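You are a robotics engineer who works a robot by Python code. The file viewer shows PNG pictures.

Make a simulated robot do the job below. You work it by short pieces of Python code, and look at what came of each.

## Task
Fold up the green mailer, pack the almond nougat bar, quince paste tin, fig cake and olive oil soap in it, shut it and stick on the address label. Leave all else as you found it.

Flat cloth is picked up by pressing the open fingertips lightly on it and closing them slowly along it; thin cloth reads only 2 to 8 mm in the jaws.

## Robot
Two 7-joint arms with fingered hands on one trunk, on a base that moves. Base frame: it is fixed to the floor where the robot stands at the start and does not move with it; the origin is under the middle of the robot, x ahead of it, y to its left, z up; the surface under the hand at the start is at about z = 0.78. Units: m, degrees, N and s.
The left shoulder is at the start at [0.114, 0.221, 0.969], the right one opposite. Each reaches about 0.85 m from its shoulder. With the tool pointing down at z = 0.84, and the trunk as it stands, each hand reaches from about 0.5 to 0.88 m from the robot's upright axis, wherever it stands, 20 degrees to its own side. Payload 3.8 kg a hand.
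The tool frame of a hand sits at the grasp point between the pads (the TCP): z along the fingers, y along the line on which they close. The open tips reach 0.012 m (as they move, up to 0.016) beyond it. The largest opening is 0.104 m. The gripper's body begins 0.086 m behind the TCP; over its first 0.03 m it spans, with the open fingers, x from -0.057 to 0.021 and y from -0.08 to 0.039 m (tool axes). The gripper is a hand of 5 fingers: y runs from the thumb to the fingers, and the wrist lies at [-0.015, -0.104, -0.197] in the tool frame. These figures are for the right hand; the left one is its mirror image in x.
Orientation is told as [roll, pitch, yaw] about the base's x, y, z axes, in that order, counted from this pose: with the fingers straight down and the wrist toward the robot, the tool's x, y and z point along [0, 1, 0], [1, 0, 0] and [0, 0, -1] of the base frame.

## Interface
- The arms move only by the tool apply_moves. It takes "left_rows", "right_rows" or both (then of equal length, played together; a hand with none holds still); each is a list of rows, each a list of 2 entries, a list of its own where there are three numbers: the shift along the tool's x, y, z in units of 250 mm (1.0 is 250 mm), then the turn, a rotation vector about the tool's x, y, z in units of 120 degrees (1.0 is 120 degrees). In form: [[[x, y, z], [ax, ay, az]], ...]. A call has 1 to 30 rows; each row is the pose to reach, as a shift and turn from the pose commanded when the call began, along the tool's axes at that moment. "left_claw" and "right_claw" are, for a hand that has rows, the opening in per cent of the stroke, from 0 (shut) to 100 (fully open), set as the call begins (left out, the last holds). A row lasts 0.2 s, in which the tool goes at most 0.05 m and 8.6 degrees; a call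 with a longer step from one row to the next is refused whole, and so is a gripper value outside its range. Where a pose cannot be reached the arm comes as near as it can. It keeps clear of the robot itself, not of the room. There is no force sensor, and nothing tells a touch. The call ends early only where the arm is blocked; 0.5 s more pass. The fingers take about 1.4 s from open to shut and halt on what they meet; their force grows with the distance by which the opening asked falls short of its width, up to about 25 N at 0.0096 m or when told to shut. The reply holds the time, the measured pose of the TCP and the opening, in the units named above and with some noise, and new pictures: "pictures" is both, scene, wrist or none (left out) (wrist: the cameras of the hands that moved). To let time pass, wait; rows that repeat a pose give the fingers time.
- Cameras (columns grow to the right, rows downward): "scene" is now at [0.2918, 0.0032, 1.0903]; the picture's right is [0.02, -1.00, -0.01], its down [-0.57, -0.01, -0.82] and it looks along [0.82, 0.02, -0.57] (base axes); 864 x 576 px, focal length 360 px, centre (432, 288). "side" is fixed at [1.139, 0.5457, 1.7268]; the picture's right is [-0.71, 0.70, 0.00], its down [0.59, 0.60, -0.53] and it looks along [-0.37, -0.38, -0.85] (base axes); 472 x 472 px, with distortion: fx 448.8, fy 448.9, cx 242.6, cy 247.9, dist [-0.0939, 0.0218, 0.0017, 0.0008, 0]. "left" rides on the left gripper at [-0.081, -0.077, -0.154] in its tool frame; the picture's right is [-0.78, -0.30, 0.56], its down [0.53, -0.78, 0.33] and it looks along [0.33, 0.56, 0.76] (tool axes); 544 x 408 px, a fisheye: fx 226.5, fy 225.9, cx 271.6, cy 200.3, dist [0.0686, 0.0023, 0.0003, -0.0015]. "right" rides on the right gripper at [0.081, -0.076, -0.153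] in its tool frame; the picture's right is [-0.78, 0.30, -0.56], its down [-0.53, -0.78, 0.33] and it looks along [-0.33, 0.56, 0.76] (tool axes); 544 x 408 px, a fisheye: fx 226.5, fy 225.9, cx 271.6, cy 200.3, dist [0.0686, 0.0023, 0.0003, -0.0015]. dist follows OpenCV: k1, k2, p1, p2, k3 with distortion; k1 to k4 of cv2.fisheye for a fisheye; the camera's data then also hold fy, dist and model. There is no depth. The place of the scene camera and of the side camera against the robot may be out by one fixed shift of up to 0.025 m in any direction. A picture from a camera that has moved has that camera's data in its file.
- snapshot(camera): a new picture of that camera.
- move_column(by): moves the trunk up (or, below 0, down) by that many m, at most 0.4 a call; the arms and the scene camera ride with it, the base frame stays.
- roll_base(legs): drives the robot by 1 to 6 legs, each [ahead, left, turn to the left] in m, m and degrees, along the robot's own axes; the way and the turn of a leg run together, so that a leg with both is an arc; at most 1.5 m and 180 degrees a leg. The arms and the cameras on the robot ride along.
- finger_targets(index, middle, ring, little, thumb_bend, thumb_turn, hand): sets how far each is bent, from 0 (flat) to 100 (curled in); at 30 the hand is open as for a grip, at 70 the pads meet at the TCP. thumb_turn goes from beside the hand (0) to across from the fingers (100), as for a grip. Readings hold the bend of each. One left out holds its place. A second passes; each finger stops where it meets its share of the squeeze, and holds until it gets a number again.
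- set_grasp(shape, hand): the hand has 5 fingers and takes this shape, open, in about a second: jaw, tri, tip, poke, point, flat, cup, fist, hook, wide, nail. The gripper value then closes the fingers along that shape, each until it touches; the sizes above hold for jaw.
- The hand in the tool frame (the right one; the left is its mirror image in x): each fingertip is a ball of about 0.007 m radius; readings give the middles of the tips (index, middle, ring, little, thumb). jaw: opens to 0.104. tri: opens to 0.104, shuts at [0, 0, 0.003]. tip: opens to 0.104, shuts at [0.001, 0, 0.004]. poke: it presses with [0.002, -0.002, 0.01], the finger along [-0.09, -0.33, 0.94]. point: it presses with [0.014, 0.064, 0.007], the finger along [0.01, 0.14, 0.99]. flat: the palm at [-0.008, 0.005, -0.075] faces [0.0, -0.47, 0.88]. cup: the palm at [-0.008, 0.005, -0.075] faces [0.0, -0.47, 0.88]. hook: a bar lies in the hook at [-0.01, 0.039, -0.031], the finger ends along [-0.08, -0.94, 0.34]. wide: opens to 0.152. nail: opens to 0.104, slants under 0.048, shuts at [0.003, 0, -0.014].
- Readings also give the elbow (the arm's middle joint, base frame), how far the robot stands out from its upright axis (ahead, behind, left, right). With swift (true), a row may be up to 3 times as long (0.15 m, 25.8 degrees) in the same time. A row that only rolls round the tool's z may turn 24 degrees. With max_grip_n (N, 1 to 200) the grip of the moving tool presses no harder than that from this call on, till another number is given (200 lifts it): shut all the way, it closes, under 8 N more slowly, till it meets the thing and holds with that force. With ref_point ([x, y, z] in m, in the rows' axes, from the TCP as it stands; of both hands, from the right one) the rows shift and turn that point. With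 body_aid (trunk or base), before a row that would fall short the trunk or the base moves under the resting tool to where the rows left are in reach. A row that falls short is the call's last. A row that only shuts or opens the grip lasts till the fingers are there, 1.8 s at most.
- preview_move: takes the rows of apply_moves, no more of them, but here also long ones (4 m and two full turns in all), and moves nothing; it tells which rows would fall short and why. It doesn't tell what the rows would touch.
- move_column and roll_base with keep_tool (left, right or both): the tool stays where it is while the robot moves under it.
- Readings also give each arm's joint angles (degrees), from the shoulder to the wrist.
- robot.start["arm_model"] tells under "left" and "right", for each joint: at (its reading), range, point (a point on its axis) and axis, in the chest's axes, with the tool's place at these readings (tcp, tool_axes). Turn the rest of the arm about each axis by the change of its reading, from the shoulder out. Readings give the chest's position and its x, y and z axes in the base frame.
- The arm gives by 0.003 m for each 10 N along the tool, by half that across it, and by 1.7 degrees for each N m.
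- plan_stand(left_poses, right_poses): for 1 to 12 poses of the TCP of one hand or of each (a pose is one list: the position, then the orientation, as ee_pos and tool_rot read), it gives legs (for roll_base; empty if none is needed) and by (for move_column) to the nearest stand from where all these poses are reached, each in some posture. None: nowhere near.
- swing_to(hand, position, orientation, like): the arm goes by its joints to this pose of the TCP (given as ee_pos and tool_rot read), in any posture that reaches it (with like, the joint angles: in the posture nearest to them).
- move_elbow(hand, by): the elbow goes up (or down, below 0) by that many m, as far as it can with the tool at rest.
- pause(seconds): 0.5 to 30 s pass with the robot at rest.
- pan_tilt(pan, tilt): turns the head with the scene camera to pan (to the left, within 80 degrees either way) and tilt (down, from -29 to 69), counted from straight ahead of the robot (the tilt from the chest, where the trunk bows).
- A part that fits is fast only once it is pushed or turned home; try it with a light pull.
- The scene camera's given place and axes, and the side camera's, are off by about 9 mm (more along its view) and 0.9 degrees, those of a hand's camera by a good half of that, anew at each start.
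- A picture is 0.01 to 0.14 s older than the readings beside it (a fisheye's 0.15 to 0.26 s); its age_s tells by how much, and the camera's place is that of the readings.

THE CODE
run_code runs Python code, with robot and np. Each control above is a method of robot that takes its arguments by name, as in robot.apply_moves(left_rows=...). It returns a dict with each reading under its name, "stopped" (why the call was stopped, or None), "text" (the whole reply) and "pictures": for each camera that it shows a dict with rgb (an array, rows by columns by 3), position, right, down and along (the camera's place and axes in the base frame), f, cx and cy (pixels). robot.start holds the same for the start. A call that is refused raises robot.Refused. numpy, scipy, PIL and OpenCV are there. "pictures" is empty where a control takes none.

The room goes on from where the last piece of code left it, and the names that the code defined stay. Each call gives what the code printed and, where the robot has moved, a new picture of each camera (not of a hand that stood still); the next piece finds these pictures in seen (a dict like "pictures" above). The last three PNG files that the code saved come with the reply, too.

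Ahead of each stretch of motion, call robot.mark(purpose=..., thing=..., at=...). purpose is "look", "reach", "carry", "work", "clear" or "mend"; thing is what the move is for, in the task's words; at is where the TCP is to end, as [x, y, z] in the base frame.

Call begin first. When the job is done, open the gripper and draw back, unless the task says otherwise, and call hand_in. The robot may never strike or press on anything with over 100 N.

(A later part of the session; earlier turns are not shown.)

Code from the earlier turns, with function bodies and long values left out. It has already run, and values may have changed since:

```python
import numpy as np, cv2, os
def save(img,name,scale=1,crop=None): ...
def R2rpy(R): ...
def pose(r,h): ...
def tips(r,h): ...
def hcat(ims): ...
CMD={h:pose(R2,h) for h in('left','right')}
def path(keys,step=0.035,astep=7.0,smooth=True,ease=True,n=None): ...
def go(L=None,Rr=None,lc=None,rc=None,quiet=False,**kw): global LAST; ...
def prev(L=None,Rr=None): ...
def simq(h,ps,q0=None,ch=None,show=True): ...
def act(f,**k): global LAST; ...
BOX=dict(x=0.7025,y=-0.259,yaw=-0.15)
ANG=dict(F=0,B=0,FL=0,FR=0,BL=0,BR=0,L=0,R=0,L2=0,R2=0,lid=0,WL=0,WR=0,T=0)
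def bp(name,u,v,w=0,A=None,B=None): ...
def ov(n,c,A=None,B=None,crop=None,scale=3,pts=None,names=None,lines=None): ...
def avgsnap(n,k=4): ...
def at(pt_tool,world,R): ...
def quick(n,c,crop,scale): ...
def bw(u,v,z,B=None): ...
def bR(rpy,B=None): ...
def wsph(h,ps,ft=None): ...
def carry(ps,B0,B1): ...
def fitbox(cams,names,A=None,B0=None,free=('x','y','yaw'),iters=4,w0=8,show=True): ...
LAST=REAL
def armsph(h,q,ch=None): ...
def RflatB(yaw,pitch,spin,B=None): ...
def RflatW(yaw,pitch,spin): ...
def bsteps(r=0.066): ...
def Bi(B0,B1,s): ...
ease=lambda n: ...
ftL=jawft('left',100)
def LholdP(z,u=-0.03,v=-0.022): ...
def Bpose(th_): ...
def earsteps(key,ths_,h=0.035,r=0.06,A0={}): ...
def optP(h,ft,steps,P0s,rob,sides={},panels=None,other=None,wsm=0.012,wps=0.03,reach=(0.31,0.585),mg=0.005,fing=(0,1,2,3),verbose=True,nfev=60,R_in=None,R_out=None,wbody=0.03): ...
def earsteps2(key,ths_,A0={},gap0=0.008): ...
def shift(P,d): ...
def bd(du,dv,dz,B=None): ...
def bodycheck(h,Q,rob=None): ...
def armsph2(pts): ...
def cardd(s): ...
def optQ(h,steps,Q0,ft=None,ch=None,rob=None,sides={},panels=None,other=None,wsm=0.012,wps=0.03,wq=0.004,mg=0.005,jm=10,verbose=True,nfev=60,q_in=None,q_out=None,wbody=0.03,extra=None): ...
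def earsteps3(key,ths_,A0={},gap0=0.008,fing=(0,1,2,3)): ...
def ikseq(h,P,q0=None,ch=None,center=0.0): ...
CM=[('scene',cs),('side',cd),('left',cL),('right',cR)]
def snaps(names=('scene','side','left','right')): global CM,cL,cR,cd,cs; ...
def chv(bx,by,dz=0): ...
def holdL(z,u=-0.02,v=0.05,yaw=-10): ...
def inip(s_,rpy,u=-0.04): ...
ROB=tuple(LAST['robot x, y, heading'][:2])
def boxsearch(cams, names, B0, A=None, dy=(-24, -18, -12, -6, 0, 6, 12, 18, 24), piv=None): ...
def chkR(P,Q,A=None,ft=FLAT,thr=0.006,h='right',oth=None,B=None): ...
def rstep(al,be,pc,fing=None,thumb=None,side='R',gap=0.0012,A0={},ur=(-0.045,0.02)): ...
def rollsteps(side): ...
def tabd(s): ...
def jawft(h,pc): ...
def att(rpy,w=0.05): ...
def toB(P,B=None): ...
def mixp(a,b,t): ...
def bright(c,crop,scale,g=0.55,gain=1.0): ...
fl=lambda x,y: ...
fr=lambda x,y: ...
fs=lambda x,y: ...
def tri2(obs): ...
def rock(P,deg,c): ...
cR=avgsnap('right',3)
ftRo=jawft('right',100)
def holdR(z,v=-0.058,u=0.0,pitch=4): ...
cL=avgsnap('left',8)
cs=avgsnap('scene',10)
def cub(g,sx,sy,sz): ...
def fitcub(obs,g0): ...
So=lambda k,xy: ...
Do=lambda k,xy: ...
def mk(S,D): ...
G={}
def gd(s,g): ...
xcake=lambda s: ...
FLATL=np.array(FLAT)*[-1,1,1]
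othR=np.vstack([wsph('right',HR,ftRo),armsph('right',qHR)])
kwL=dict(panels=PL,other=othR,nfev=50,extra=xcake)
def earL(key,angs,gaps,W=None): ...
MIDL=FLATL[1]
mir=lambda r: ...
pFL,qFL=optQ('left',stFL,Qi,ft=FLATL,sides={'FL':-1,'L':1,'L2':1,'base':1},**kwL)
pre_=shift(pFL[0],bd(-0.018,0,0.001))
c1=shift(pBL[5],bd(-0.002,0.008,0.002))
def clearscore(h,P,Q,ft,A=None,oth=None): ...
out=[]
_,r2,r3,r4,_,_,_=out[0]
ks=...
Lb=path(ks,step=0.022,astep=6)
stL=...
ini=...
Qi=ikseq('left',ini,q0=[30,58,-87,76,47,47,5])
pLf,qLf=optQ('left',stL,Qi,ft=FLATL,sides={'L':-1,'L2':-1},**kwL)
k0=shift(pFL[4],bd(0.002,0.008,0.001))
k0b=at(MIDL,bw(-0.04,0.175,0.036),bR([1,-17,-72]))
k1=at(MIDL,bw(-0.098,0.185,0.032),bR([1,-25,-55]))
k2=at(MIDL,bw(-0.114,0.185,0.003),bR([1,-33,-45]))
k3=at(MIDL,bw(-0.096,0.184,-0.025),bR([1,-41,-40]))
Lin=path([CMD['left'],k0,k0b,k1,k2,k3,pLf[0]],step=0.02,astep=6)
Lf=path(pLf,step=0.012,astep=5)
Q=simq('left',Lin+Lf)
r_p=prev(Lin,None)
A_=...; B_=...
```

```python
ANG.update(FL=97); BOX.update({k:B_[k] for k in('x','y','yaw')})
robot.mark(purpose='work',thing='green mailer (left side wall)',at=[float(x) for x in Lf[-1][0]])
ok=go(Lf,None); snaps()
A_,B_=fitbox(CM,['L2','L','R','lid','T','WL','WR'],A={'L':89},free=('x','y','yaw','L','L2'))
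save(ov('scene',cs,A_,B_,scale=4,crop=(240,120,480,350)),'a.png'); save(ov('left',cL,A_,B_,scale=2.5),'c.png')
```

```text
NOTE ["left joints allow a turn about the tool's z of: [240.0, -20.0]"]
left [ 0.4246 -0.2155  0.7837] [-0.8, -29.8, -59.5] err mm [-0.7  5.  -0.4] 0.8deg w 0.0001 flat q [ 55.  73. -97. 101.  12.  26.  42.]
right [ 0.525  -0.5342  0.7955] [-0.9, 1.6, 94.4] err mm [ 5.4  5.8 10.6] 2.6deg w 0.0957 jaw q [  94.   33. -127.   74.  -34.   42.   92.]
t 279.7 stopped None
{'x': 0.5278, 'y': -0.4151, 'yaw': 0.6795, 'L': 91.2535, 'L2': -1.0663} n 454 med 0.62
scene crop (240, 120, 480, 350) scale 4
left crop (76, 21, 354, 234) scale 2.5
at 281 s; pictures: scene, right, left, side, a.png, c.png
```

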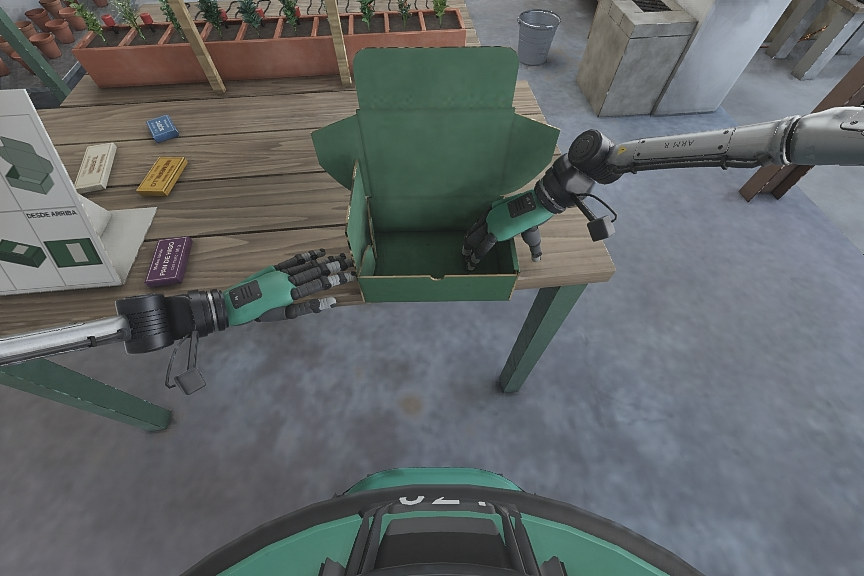

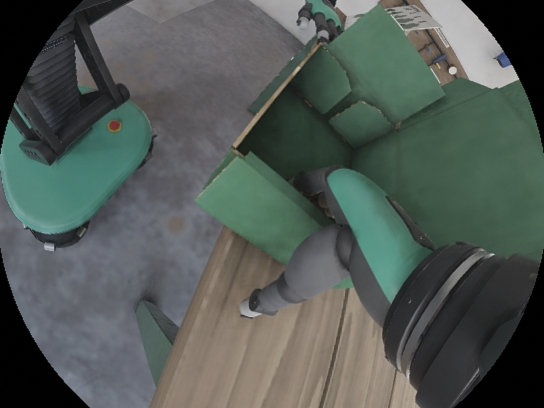

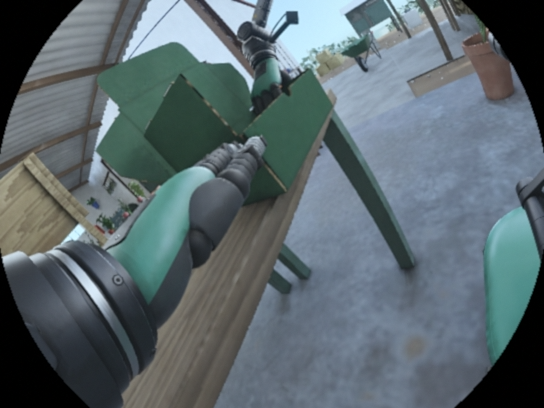

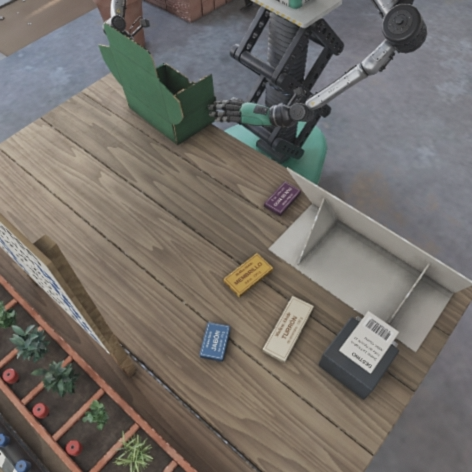

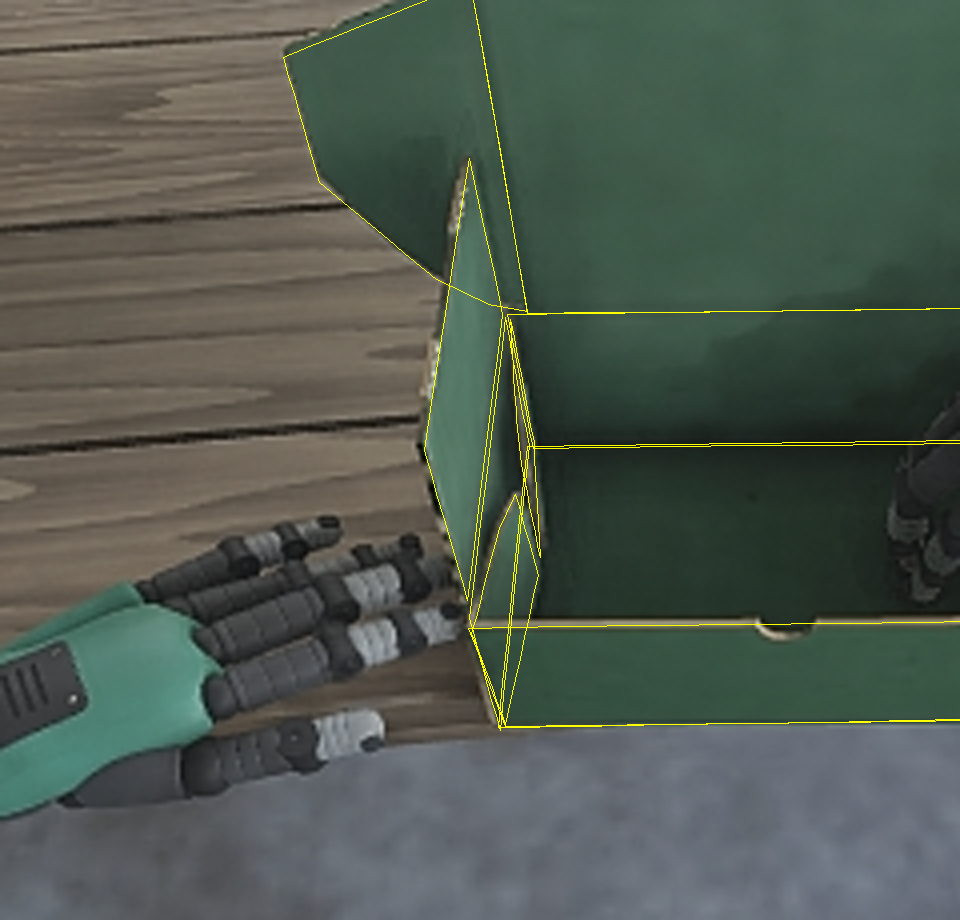

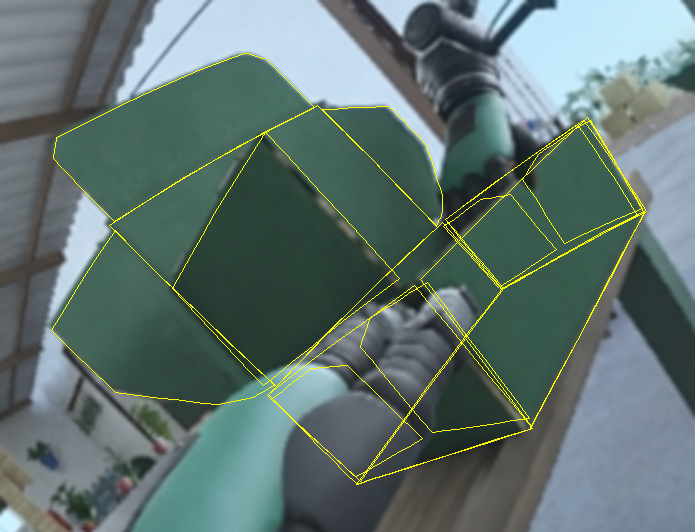

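```python
BOX.update({k:B_[k] for k in('x','y','yaw')})
kS=(bw(-0.075,0.275,0.085),bR([5,-58,-70]))
Lb=path([CMD['left'],shift(pLf[4],bd(-0.004,0.012,0.002)),at(MIDL,bw(-0.05,0.225,0.085),bR([2,-42,-66])),(bw(-0.09,0.305,0.065),bR([4,-55,-70]))],step=0.02,astep=5)
Q=simq('left',Lb); chkR(Lb,Q,A={'L':60},ft=FLATL,h='left',oth=othR,thr=0.004); print([round(gd(wsph('left',p_,FLATL),G['cake']).min(),3) for p_ in Lb])
print('jaw there'); chkR(Lb[-1:],Q[-1:],A={'L':60},ft=ftL,h='left',oth=othR,thr=0.012)
```

```text
left worst 0.0000 0.0 min [ 48.  69. -96.  73.  15.  27.  32.] max [ 52.  74. -92. 100.  20.  74.  38.] end [ 49.  72. -92.  74.  20.  74.  36.]
0 ['L:mid+ -9', 'L2:mid- 0'] tab 57 body 178 other 189 card 210
1 ['L:mid- -6'] tab 52 body 182 other 203 card 204
2 ['L:mid- 2'] tab 54 body 199 other 220 card 189
[np.float64(0.154), np.float64(0.149), np.float64(0.137), np.float64(0.114), np.float64(0.091), np.float64(0.08), np.float64(0.077), np.float64(0.081), np.float64(0.087), np.float64(0.095)]
jaw there
at 281 s; pictures: none, as the robot has not moved
```

```python
robot.mark(purpose='reach',thing='green mailer (left side wall)',at=[float(x) for x in Lb[-1][0]])
ok=go(Lb,None); act(robot.set_grasp,shape='jaw',hand='left'); snaps()
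A_,B_=fitbox(CM,['L2','L','R','lid','T','WL','WR'],A={'L':62},free=('x','y','yaw','L','L2'),w0=12)
save(ov('scene',cs,A_,B_,scale=4,crop=(180,120,480,350)),'a.png'); save(ov('left',cL,A_,B_,scale=2.5),'c.png')
```

```text
NOTE ["left joints allow a turn about the tool's z of: [230.0, -100.0]"]
left [ 0.4336 -0.1108  0.8453] [3.9, -55.1, -69.2] err mm [-0.6  0.4 -1.7] 0.1deg w 0.0001 flat q [ 49.  72. -92.  74.  20.  74.  36.]
right [ 0.5247 -0.5345  0.7951] [-1.0, 1.4, 94.5] err mm [ 5.1  5.5 10.2] 2.8deg w 0.0958 jaw q [  93.   34. -125.   74.  -35.   43.   92.]
t 283.5 stopped None
{'x': 0.5267, 'y': -0.4156, 'yaw': 0.9511, 'L': 59.3749, 'L2': -0.6793} n 451 med 0.40
scene crop (180, 120, 480, 350) scale 4
left crop (187, 100, 402, 267) scale 2.5
at 286 s; pictures: scene, left, side, a.png, c.png
```

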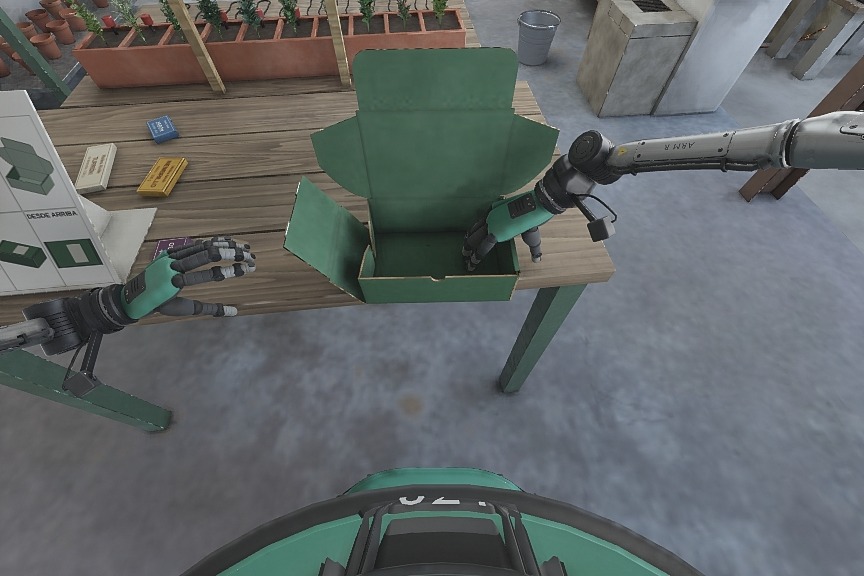

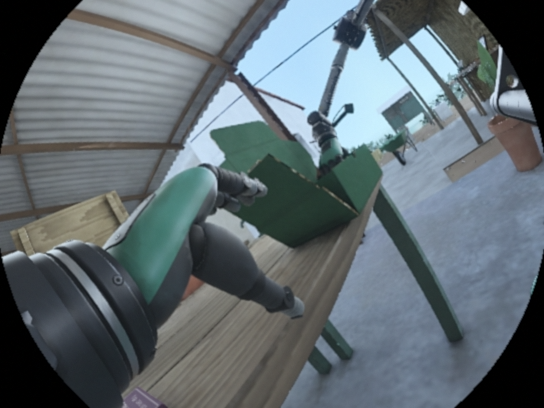

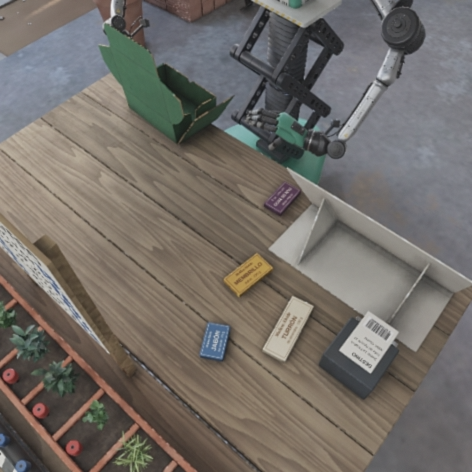

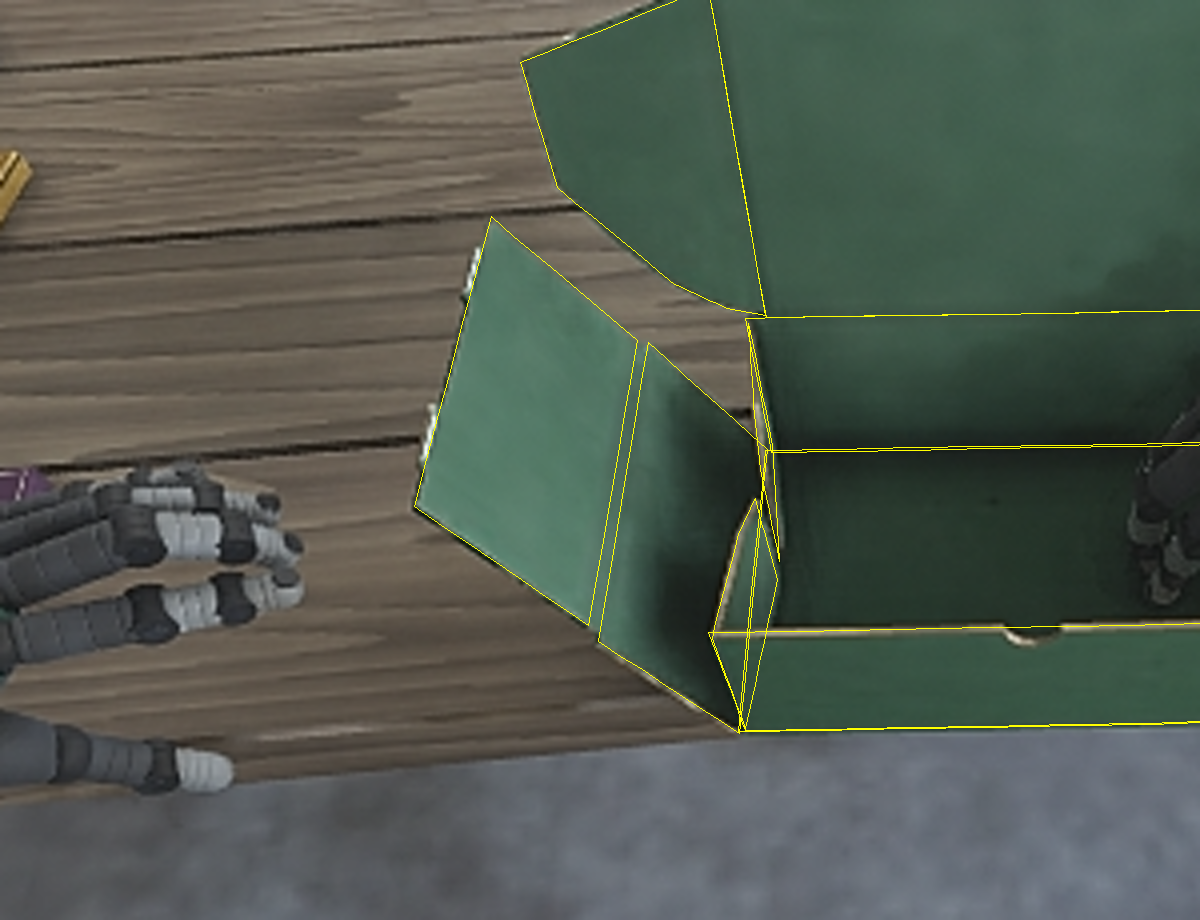

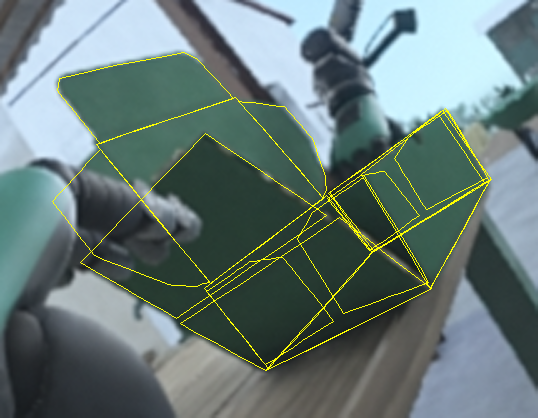

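```python
BOX.update({k:B_[k] for k in('x','y','yaw')}); ANG.update(L=59.4,L2=-0.7)
othR=np.vstack([wsph('right',pose(LAST,'right'),ftRo),armsph('right',np.array(LAST['right_joint angles']))]); kwL['other']=othR
sd='L'; UR=(-0.04,-0.005)
stA=[rstep(59.4,0,55,(0.04,0.07),gap=0.008,side=sd,ur=(-0.055,0.0)),rstep(74,0,55,(0.03,0.06),side=sd,ur=UR),rstep(89.5,14,55,(0.035,0.065),(0.05,0.072),side=sd,ur=UR),rstep(89.5,38,55,(0.04,0.065),(0.05,0.072),side=sd,ur=UR),
     rstep(89.5,64,55,(0.042,0.065),(0.05,0.072),side=sd,ur=UR),rstep(89.5,92,55,(0.045,0.066),(0.045,0.07),side=sd,ur=UR),rstep(89.5,120,55,(0.052,0.068),(0.03,0.07),side=sd,ur=UR),
     rstep(89.5,143,42,(0.058,0.068),(0.022,0.05),side=sd,ur=UR),rstep(89.5,160,28,(0.061,0.067),(0.014,0.04),side=sd,ur=UR)]
stA[-2]['task']=att([0,-16,-91]); stA[-1]['task']=att([0,-7,-91])
ini=[inip(s_,mir(r_),-0.025) for s_,r_ in zip(stA,[[0,-70,76],[3,-72,76],[5,-72,76],[3,-63,78],[3,-50,81],[2,-36,86],[1,-26,89],[0,-16,91],[0,-7,91]])]
Qi=ikseq('left',ini); print(np.round(Qi[[0,-1]]))
pLA,qLA=optQ('left',stA,Qi,sides={'base':1},**kwL)
for p_,s_ in zip(pLA[-3:],stA[-3:]): print(np.round(toB(p_[0]+s_['ft']@p_[1].T),4).tolist())
```

```text
[[  51.   52.  -90.   56.   23.   88.   43.]
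 [  95.   40. -127.   85.  -26.   36.   88.]]
   0 [ 0.464 -0.187  0.873] [-10. -70. -72.] q [ 53.  53. -92.  56.  20.  91.  48.] mid [-0.044  0.276] {}
   1 [ 0.478 -0.233  0.882] [-17. -71. -63.] q [ 53.  51. -91.  62.  23.  84.  47.] mid [-0.03   0.263] {}
   2 [ 0.5   -0.286  0.889] [-33. -72. -40.] q [ 50.  50. -88.  71.  31.  71.  42.] mid [-0.005  0.261] thumb [-0.032  0.196] {'L2': 2.6, 'e5': -1.5}
   3 [ 0.508 -0.296  0.884] [-12. -61. -65.] q [ 58.  51. -92.  73.  20.  63.  48.] idx [-0.015  0.26 ] thumb [-0.023  0.193] {}
   4 [ 0.511 -0.304  0.874] [ -4. -49. -76.] q [ 67.  52. -98.  76.   9.  55.  55.] idx [-0.015  0.256] thumb [-0.019  0.187] {}
   5 [ 0.511 -0.31   0.86 ] [  0. -35. -83.] q [  77.   50. -106.   80.   -3.   47.   64.] idx [-0.017  0.257] thumb [-0.017  0.179] {}
   6 [ 0.505 -0.314  0.839] [  0. -25. -87.] q [  83.   47. -112.   80.  -12.   44.   71.] idx [-0.025  0.265] thumb [-0.021  0.163] {}
   7 [ 0.501 -0.311  0.823] [ -0. -16. -90.] q [  89.   43. -120.   80.  -19.   42.   79.] mid [-0.013  0.27 ] thumb [-0.023  0.154] {}
   8 [ 0.505 -0.305  0.813] [ -0.  -9. -91.] q [  93.   40. -125.   80.  -23.   40.   84.] mid [-0.01   0.273] thumb [-0.019  0.149] {'L': 1.7, 'L2': 1.3, 'e2': 1.5, 'e6': -1.8}
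  cost 43.5 turn 83
[[-0.0252, 0.069, 0.0689], [-0.0083, 0.0687, 0.0682], [0.0081, 0.0699, 0.0726], [0.0229, 0.078, 0.0865], [-0.0215, 0.1337, 0.0391]]
[[-0.0302, 0.0772, 0.0457], [-0.0133, 0.0762, 0.045], [0.003, 0.0758, 0.0492], [0.0183, 0.0796, 0.0634], [-0.0229, 0.1329, 0.0308]]
[[-0.0267, 0.0899, 0.0312], [-0.0097, 0.089, 0.0306], [0.0065, 0.0881, 0.0347], [0.0217, 0.0892, 0.0485], [-0.0193, 0.1328, 0.0251]]
at 286 s; pictures: none, as the robot has not moved
```

```python
P2=path([CMD['left'],pLA[0]],step=0.02,astep=4); P3=path([pLA[0]]+pLA[1:7],step=0.012,astep=4.5)
Q=simq('left',P2+P3); chkR(P2,Q,ft=lambda i:jawft('left',max(55,100-14*i)),h='left',oth=othR); print(len(P2),len(P3))
r_p=prev(P2+P3,None)
if 'every row is in reach' in r_p['text']:
    robot.mark(purpose='reach',thing='green mailer (left side wall)',at=[float(x) for x in P2[-1][0]])
    ok=go(P2,None,lc=55,max_grip_n=200,quiet=True)
    robot.mark(purpose='work',thing='green mailer (left side wall)',at=[float(x) for x in pLA[-1][0]])
    if ok: ok=go(P3,None)
    snaps(); print(np.round(toB(tips(LAST,'left')),4).tolist())
    A_,B_=fitbox(CM,['L','R','F','lid','T','WL','WR'],A={'L':90,'L2':116},free=('x','y','yaw','L'))
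    save(ov('scene',cs,A_,B_,scale=5,crop=(280,170,480,330)),'a.png'); save(ov('right',cR,A_,B_,scale=5,crop=(240,30,420,190)),'b.png'); save(ov('left',cL,A_,B_,scale=2.5),'c.png')
```

```text
left worst 0.0001 0.0 min [  50.   47. -113.   56.  -11.   44.   38.] max [ 83.  70. -88.  80.  30.  91.  71.] end [  83.   47. -113.   80.  -11.   44.   71.]
7 24
every row is in reach
left fingertips at the last pose, as now bent (base frame): [[0.502, -0.368, 0.86], [0.519, -0.368, 0.86], [0.536, -0.366, 0.864], [0.55, -0.355, 0.88], [0.502, -0.261, 0.811]]
NOTE ["left joints allow a turn about the tool's z of: [230.0, -100.0]"]
NOTE ["left joints allow a turn about the tool's z of: [360.0, -250.0]"]
left [ 0.5044 -0.3141  0.8409] [0.2, -25.5, -86.8] err mm [-0.2 -0.1  2.3] 0.3deg w 0.0583 jaw q [  84.   47. -113.   80.  -11.   44.   71.]
right [ 0.5246 -0.5348  0.7947] [-1.0, 1.4, 94.5] err mm [5.  5.2 9.8] 2.8deg w 0.0955 jaw q [  93.   34. -125.   74.  -35.   43.   92.]
t 295.0 stopped None
[[-0.0256, 0.0671, 0.0707], [-0.0088, 0.068, 0.0703], [0.0076, 0.0694, 0.0746], [0.0232, 0.0746, 0.0852], [-0.0224, 0.1339, 0.0407]]
{'x': 0.5258, 'y': -0.4165, 'yaw': 1.166, 'L': 89.8764} n 503 med 0.63
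scene crop (280, 170, 480, 330) scale 5
right crop (240, 30, 420, 190) scale 5
left crop (0, 71, 386, 338) scale 2.5
at 296 s; pictures: scene, left, side, a.png, b.png, c.png
```

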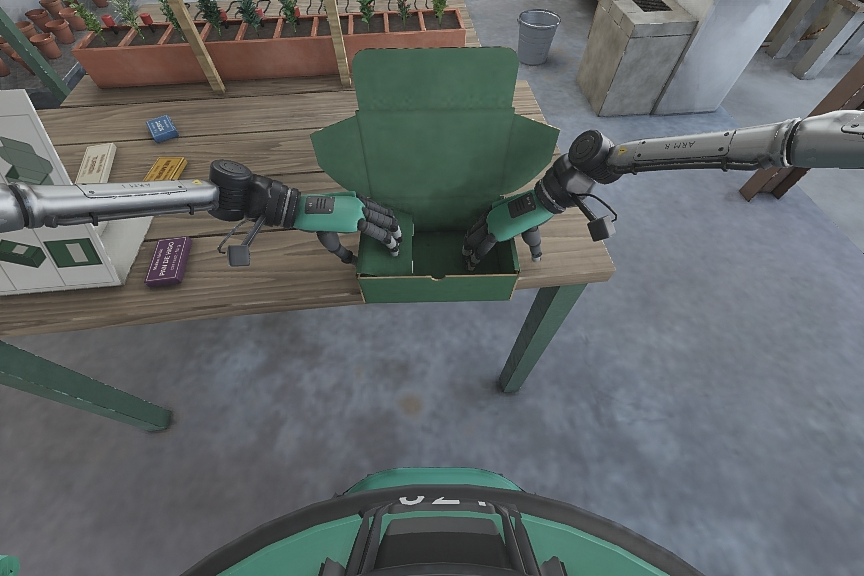

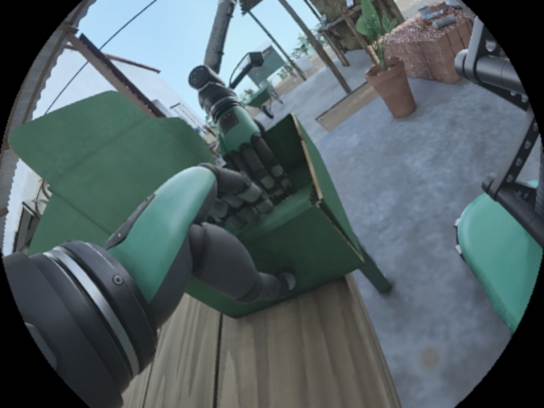

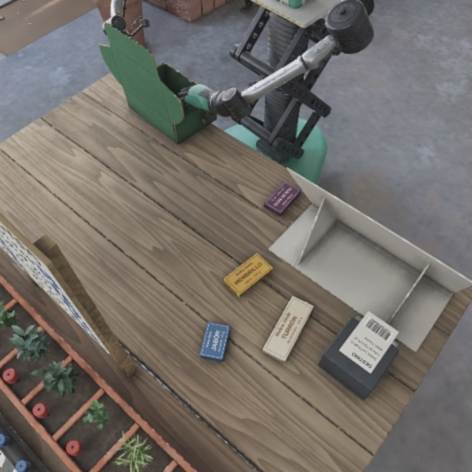

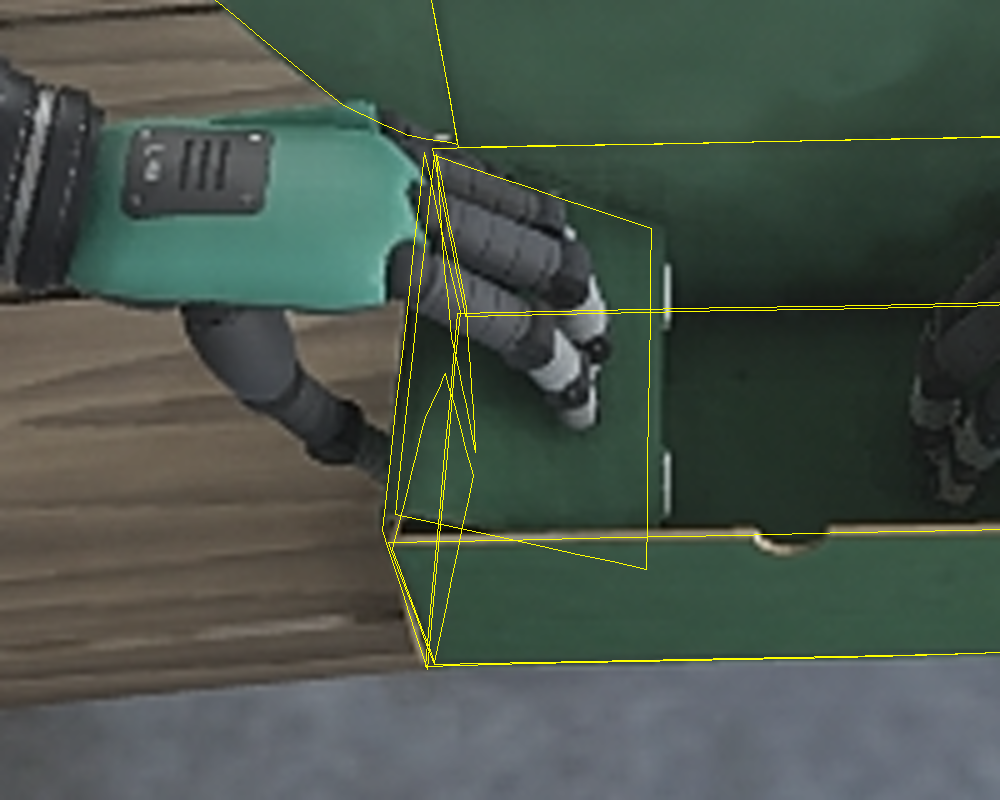

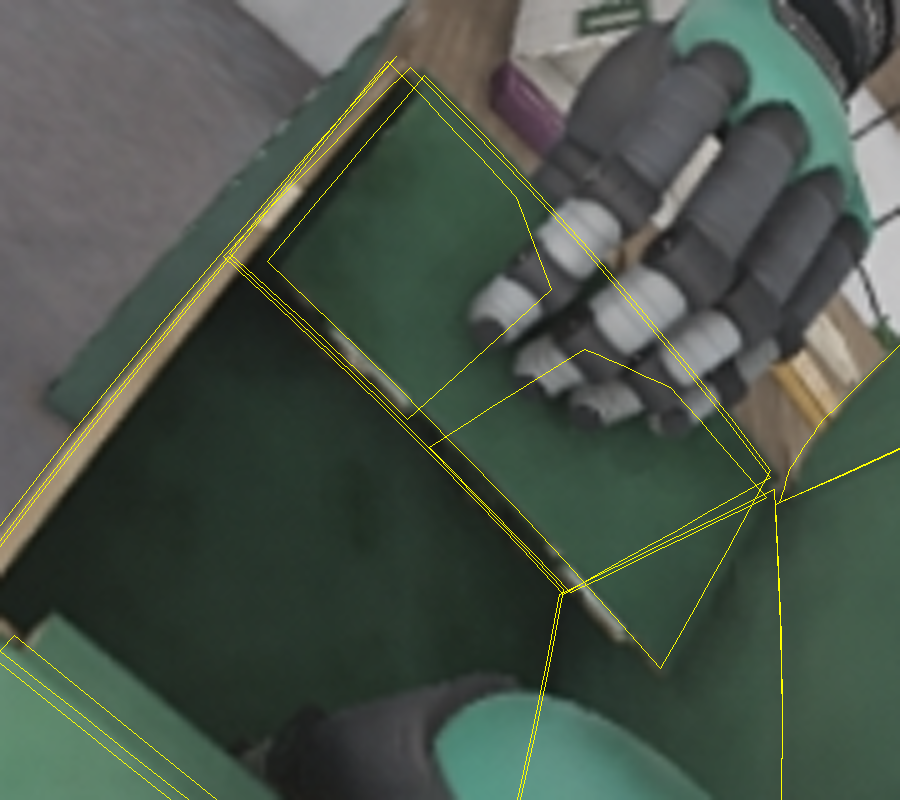

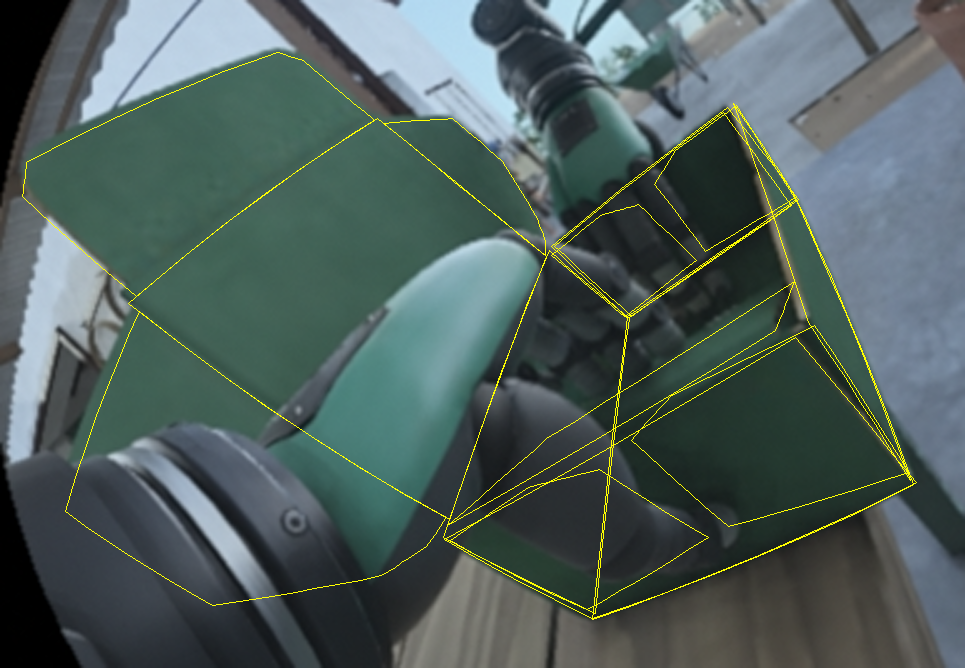

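```python
Bold=dict(BOX); BOX.update({k:B_[k] for k in('x','y','yaw')}); p7,p8=[shift(carry(p_,Bold,BOX),[0,0,-0.001]) for p_ in pLA[7:9]]
low1=(bw(-0.02,0.1125,0.0215),bR([0,-8,-91])); low2=(bw(-0.02,0.1195,0.021),bR([0,-7,-91]))
ok=go([mixp(CMD['left'],p7,0.4),mixp(CMD['left'],p7,0.8),p7],None,lc=42,quiet=True)
if ok: ok=go([mixp(p7,p8,0.7),p8,mixp(p8,low1,0.6),low1],None,lc=28)
print(np.round(toB(tips(LAST,'left')),4).tolist())
cR=avgsnap('right',3); im0=bright(cR,(260,40,420,180),4,0.6,1.8)
if ok: ok=go([mixp(low1,low2,0.5),low2,low2,low2,low2],None,lc=0)
print(np.round(toB(tips(LAST,'left')),4).tolist(),LAST['left_bend'])
cR=avgsnap('right',6); save(hcat([im0,bright(cR,(260,40,420,180),4,0.6,1.8)]),'a.png'); cs=avgsnap('scene',6); save(bright(cs,(330,180,440,310),7,0.6,1.8),'c.png')
```

```text
NOTE ["left joints allow a turn about the tool's z of: [360.0, -230.0]"]
NOTE ["left joints allow a turn about the tool's z of: [340.0, -210.0]"]
left [ 0.5027 -0.3033  0.8078] [0.1, -8.2, -90.0] err mm [-0.8  1.1  4.3] 0.3deg w 0.031 jaw q [  94.   40. -126.   81.  -23.   38.   85.]
right [ 0.5242 -0.5347  0.795 ] [-1.1, 1.6, 94.4] err mm [ 4.6  5.3 10.1] 2.7deg w 0.0956 jaw q [  93.   34. -125.   74.  -35.   43.   92.]
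t 300.6 stopped None
[[-0.0274, 0.0919, 0.0258], [-0.0103, 0.091, 0.0257], [0.0066, 0.0889, 0.0296], [0.022, 0.0924, 0.0412], [-0.0221, 0.1301, 0.022]]
NOTE ["left joints allow a turn about the tool's z of: [330.0, -210.0]"]
left [ 0.5031 -0.3005  0.804 ] [0.0, -7.5, -90.0] err mm [-0.3 -3.1  1. ] 0.5deg w 0.0254 jaw q [  94.   40. -126.   81.  -24.   38.   85.]
right [ 0.5234 -0.5373  0.7954] [-1.0, 1.6, 94.4] err mm [ 3.8  2.7 10.5] 2.6deg w 0.0956 jaw q [  93.   34. -125.   74.  -35.   43.   92.]
t 302.7 stopped None
[[-0.0269, 0.0959, 0.0213], [-0.0097, 0.0948, 0.0219], [0.0064, 0.0956, 0.0251], [0.0213, 0.0983, 0.0376], [-0.0213, 0.1297, 0.0189]] [60.0, 60.0, 60.0, 63.0, 63.0, 100.0]
at 305 s; pictures: scene, left, side, a.png, c.png
```

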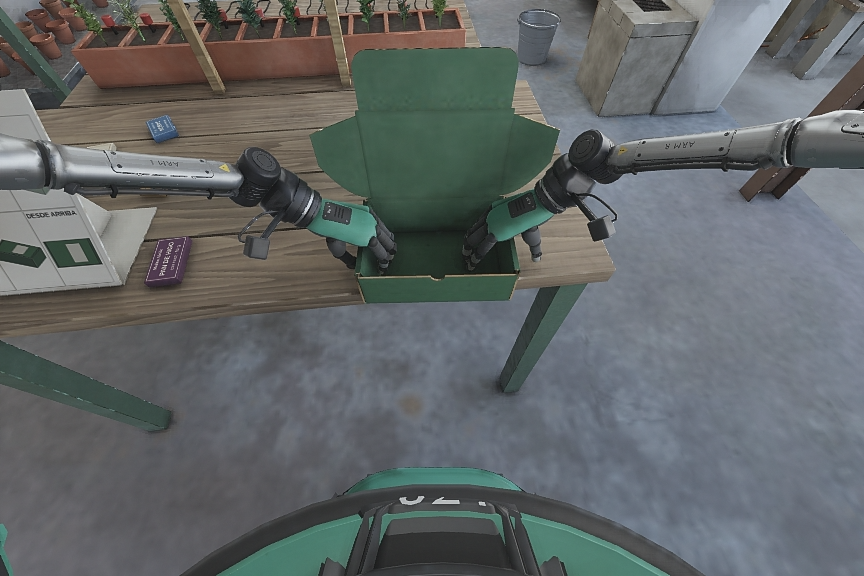

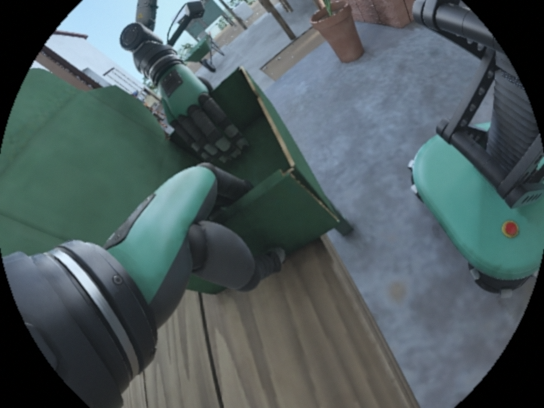

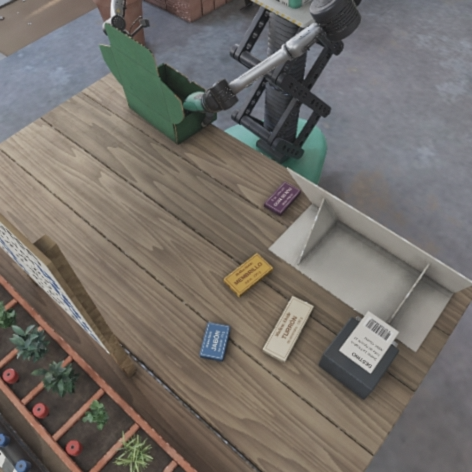

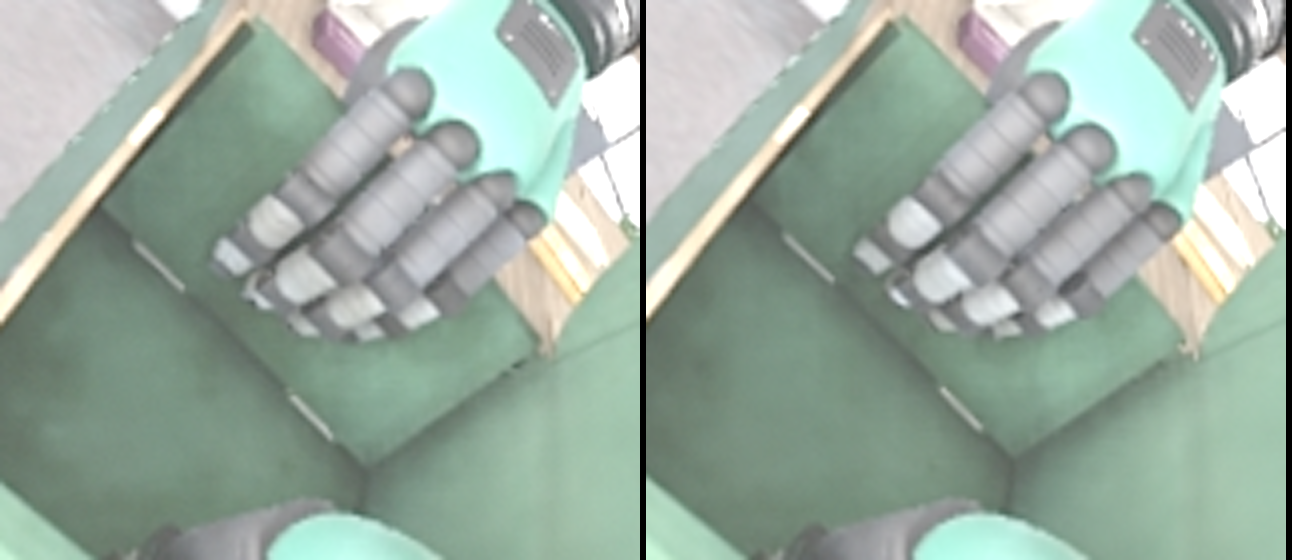

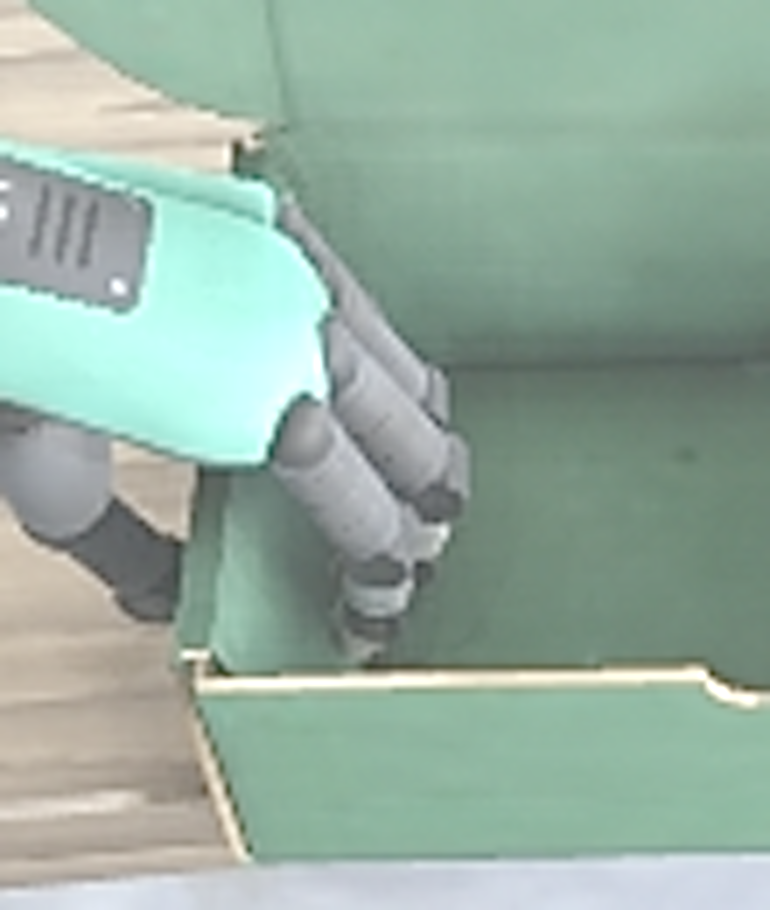

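```python
import time, inspect
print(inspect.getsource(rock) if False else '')
print(CMD['left'][0], R2rpy(CMD['left'][1]))
print(CMD['right'][0], R2rpy(CMD['right'][1]))
print(LAST['text'][:3000])
snaps()
quick('cR',cR,None,1.5) if False else None
print(type(cR), cR.keys() if hasattr(cR,'keys') else None)
```

```text

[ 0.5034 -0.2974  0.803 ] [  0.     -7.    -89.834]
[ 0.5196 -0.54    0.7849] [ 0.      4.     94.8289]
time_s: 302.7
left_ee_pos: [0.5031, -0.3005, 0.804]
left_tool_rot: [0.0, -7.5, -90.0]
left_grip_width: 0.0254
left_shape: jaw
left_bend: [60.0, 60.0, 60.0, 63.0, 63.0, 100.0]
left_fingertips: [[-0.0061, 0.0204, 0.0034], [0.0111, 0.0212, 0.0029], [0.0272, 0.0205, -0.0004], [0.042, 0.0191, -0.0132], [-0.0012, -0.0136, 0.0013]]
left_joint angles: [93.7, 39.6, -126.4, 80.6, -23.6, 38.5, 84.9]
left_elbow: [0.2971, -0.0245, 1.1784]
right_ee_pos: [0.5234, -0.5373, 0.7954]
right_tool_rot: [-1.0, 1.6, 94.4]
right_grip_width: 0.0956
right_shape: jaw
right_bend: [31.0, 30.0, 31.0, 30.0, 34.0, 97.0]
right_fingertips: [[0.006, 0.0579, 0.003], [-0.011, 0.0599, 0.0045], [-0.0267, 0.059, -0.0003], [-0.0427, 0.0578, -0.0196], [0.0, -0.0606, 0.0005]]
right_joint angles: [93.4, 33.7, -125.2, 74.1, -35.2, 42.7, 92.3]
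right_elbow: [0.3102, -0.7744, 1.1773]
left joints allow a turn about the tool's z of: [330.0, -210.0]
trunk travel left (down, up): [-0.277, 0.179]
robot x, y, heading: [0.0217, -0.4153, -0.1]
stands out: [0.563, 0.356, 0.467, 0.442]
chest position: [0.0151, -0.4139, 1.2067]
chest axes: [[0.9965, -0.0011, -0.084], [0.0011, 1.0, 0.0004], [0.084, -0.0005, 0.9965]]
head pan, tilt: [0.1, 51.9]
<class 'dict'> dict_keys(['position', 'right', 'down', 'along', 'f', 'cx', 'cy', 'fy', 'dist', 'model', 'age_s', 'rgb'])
at 308 s; pictures: none, as the robot has not moved
```

```python
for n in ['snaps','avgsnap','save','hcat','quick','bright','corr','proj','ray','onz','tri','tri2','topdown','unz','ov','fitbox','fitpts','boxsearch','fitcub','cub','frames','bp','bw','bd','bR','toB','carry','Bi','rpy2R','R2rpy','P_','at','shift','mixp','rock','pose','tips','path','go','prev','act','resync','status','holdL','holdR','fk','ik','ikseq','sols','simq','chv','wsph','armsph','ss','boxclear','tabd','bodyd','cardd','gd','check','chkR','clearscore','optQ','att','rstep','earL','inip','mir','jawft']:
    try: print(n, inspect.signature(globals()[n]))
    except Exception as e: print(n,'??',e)
print(ANG,BOX,ROB)
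save(cs['rgb'],'a.png',1.3,None); save(cR['rgb'],'b.png',1.8,None); save(cL['rgb'],'c.png',1.8,None)
```

```text
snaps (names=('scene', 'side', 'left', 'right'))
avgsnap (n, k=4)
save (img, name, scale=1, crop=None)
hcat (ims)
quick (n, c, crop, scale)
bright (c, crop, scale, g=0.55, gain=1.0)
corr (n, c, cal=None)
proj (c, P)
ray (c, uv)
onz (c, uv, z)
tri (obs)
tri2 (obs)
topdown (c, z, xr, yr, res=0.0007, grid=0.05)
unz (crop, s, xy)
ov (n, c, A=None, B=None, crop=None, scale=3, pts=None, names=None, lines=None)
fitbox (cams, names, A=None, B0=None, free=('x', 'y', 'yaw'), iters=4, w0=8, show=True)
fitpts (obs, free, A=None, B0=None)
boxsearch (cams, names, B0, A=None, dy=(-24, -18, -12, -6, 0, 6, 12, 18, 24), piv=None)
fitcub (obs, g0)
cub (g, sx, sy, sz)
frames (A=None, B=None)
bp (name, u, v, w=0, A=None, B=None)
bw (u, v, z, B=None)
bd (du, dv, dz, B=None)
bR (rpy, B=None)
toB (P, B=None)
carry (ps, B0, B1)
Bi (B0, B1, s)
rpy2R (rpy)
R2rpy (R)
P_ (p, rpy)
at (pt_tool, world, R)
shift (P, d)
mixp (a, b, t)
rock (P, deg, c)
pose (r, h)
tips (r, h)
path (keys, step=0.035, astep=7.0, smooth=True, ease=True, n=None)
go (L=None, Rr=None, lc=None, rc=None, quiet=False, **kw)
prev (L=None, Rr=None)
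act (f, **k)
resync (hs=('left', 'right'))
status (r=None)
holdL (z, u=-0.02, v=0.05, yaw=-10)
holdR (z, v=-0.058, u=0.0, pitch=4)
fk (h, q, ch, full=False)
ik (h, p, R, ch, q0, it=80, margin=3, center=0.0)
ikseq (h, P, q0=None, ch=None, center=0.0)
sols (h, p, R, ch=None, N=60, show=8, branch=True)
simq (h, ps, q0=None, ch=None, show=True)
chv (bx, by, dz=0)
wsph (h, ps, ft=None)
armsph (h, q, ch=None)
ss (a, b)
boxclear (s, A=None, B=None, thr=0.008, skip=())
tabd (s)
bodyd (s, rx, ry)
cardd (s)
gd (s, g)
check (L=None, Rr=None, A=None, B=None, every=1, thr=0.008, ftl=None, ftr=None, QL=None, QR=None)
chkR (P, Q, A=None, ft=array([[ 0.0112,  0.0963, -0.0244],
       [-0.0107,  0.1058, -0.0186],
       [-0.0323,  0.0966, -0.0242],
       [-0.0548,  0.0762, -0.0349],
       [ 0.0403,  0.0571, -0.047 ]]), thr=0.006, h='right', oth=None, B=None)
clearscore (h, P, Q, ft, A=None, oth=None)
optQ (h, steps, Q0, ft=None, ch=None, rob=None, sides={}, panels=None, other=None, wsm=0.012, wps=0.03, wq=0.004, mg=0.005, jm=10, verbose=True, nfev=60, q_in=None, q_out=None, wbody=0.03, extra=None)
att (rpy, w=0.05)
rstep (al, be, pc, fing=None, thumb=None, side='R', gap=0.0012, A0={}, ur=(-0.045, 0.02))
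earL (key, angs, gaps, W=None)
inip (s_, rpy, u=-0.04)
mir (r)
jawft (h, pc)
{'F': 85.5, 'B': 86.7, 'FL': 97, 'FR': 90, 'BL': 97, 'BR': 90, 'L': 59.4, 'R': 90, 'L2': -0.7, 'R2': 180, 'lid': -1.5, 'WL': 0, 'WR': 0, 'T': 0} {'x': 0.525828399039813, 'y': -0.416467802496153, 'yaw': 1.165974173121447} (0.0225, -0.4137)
at 308 s; pictures: a.png, b.png, c.png
```

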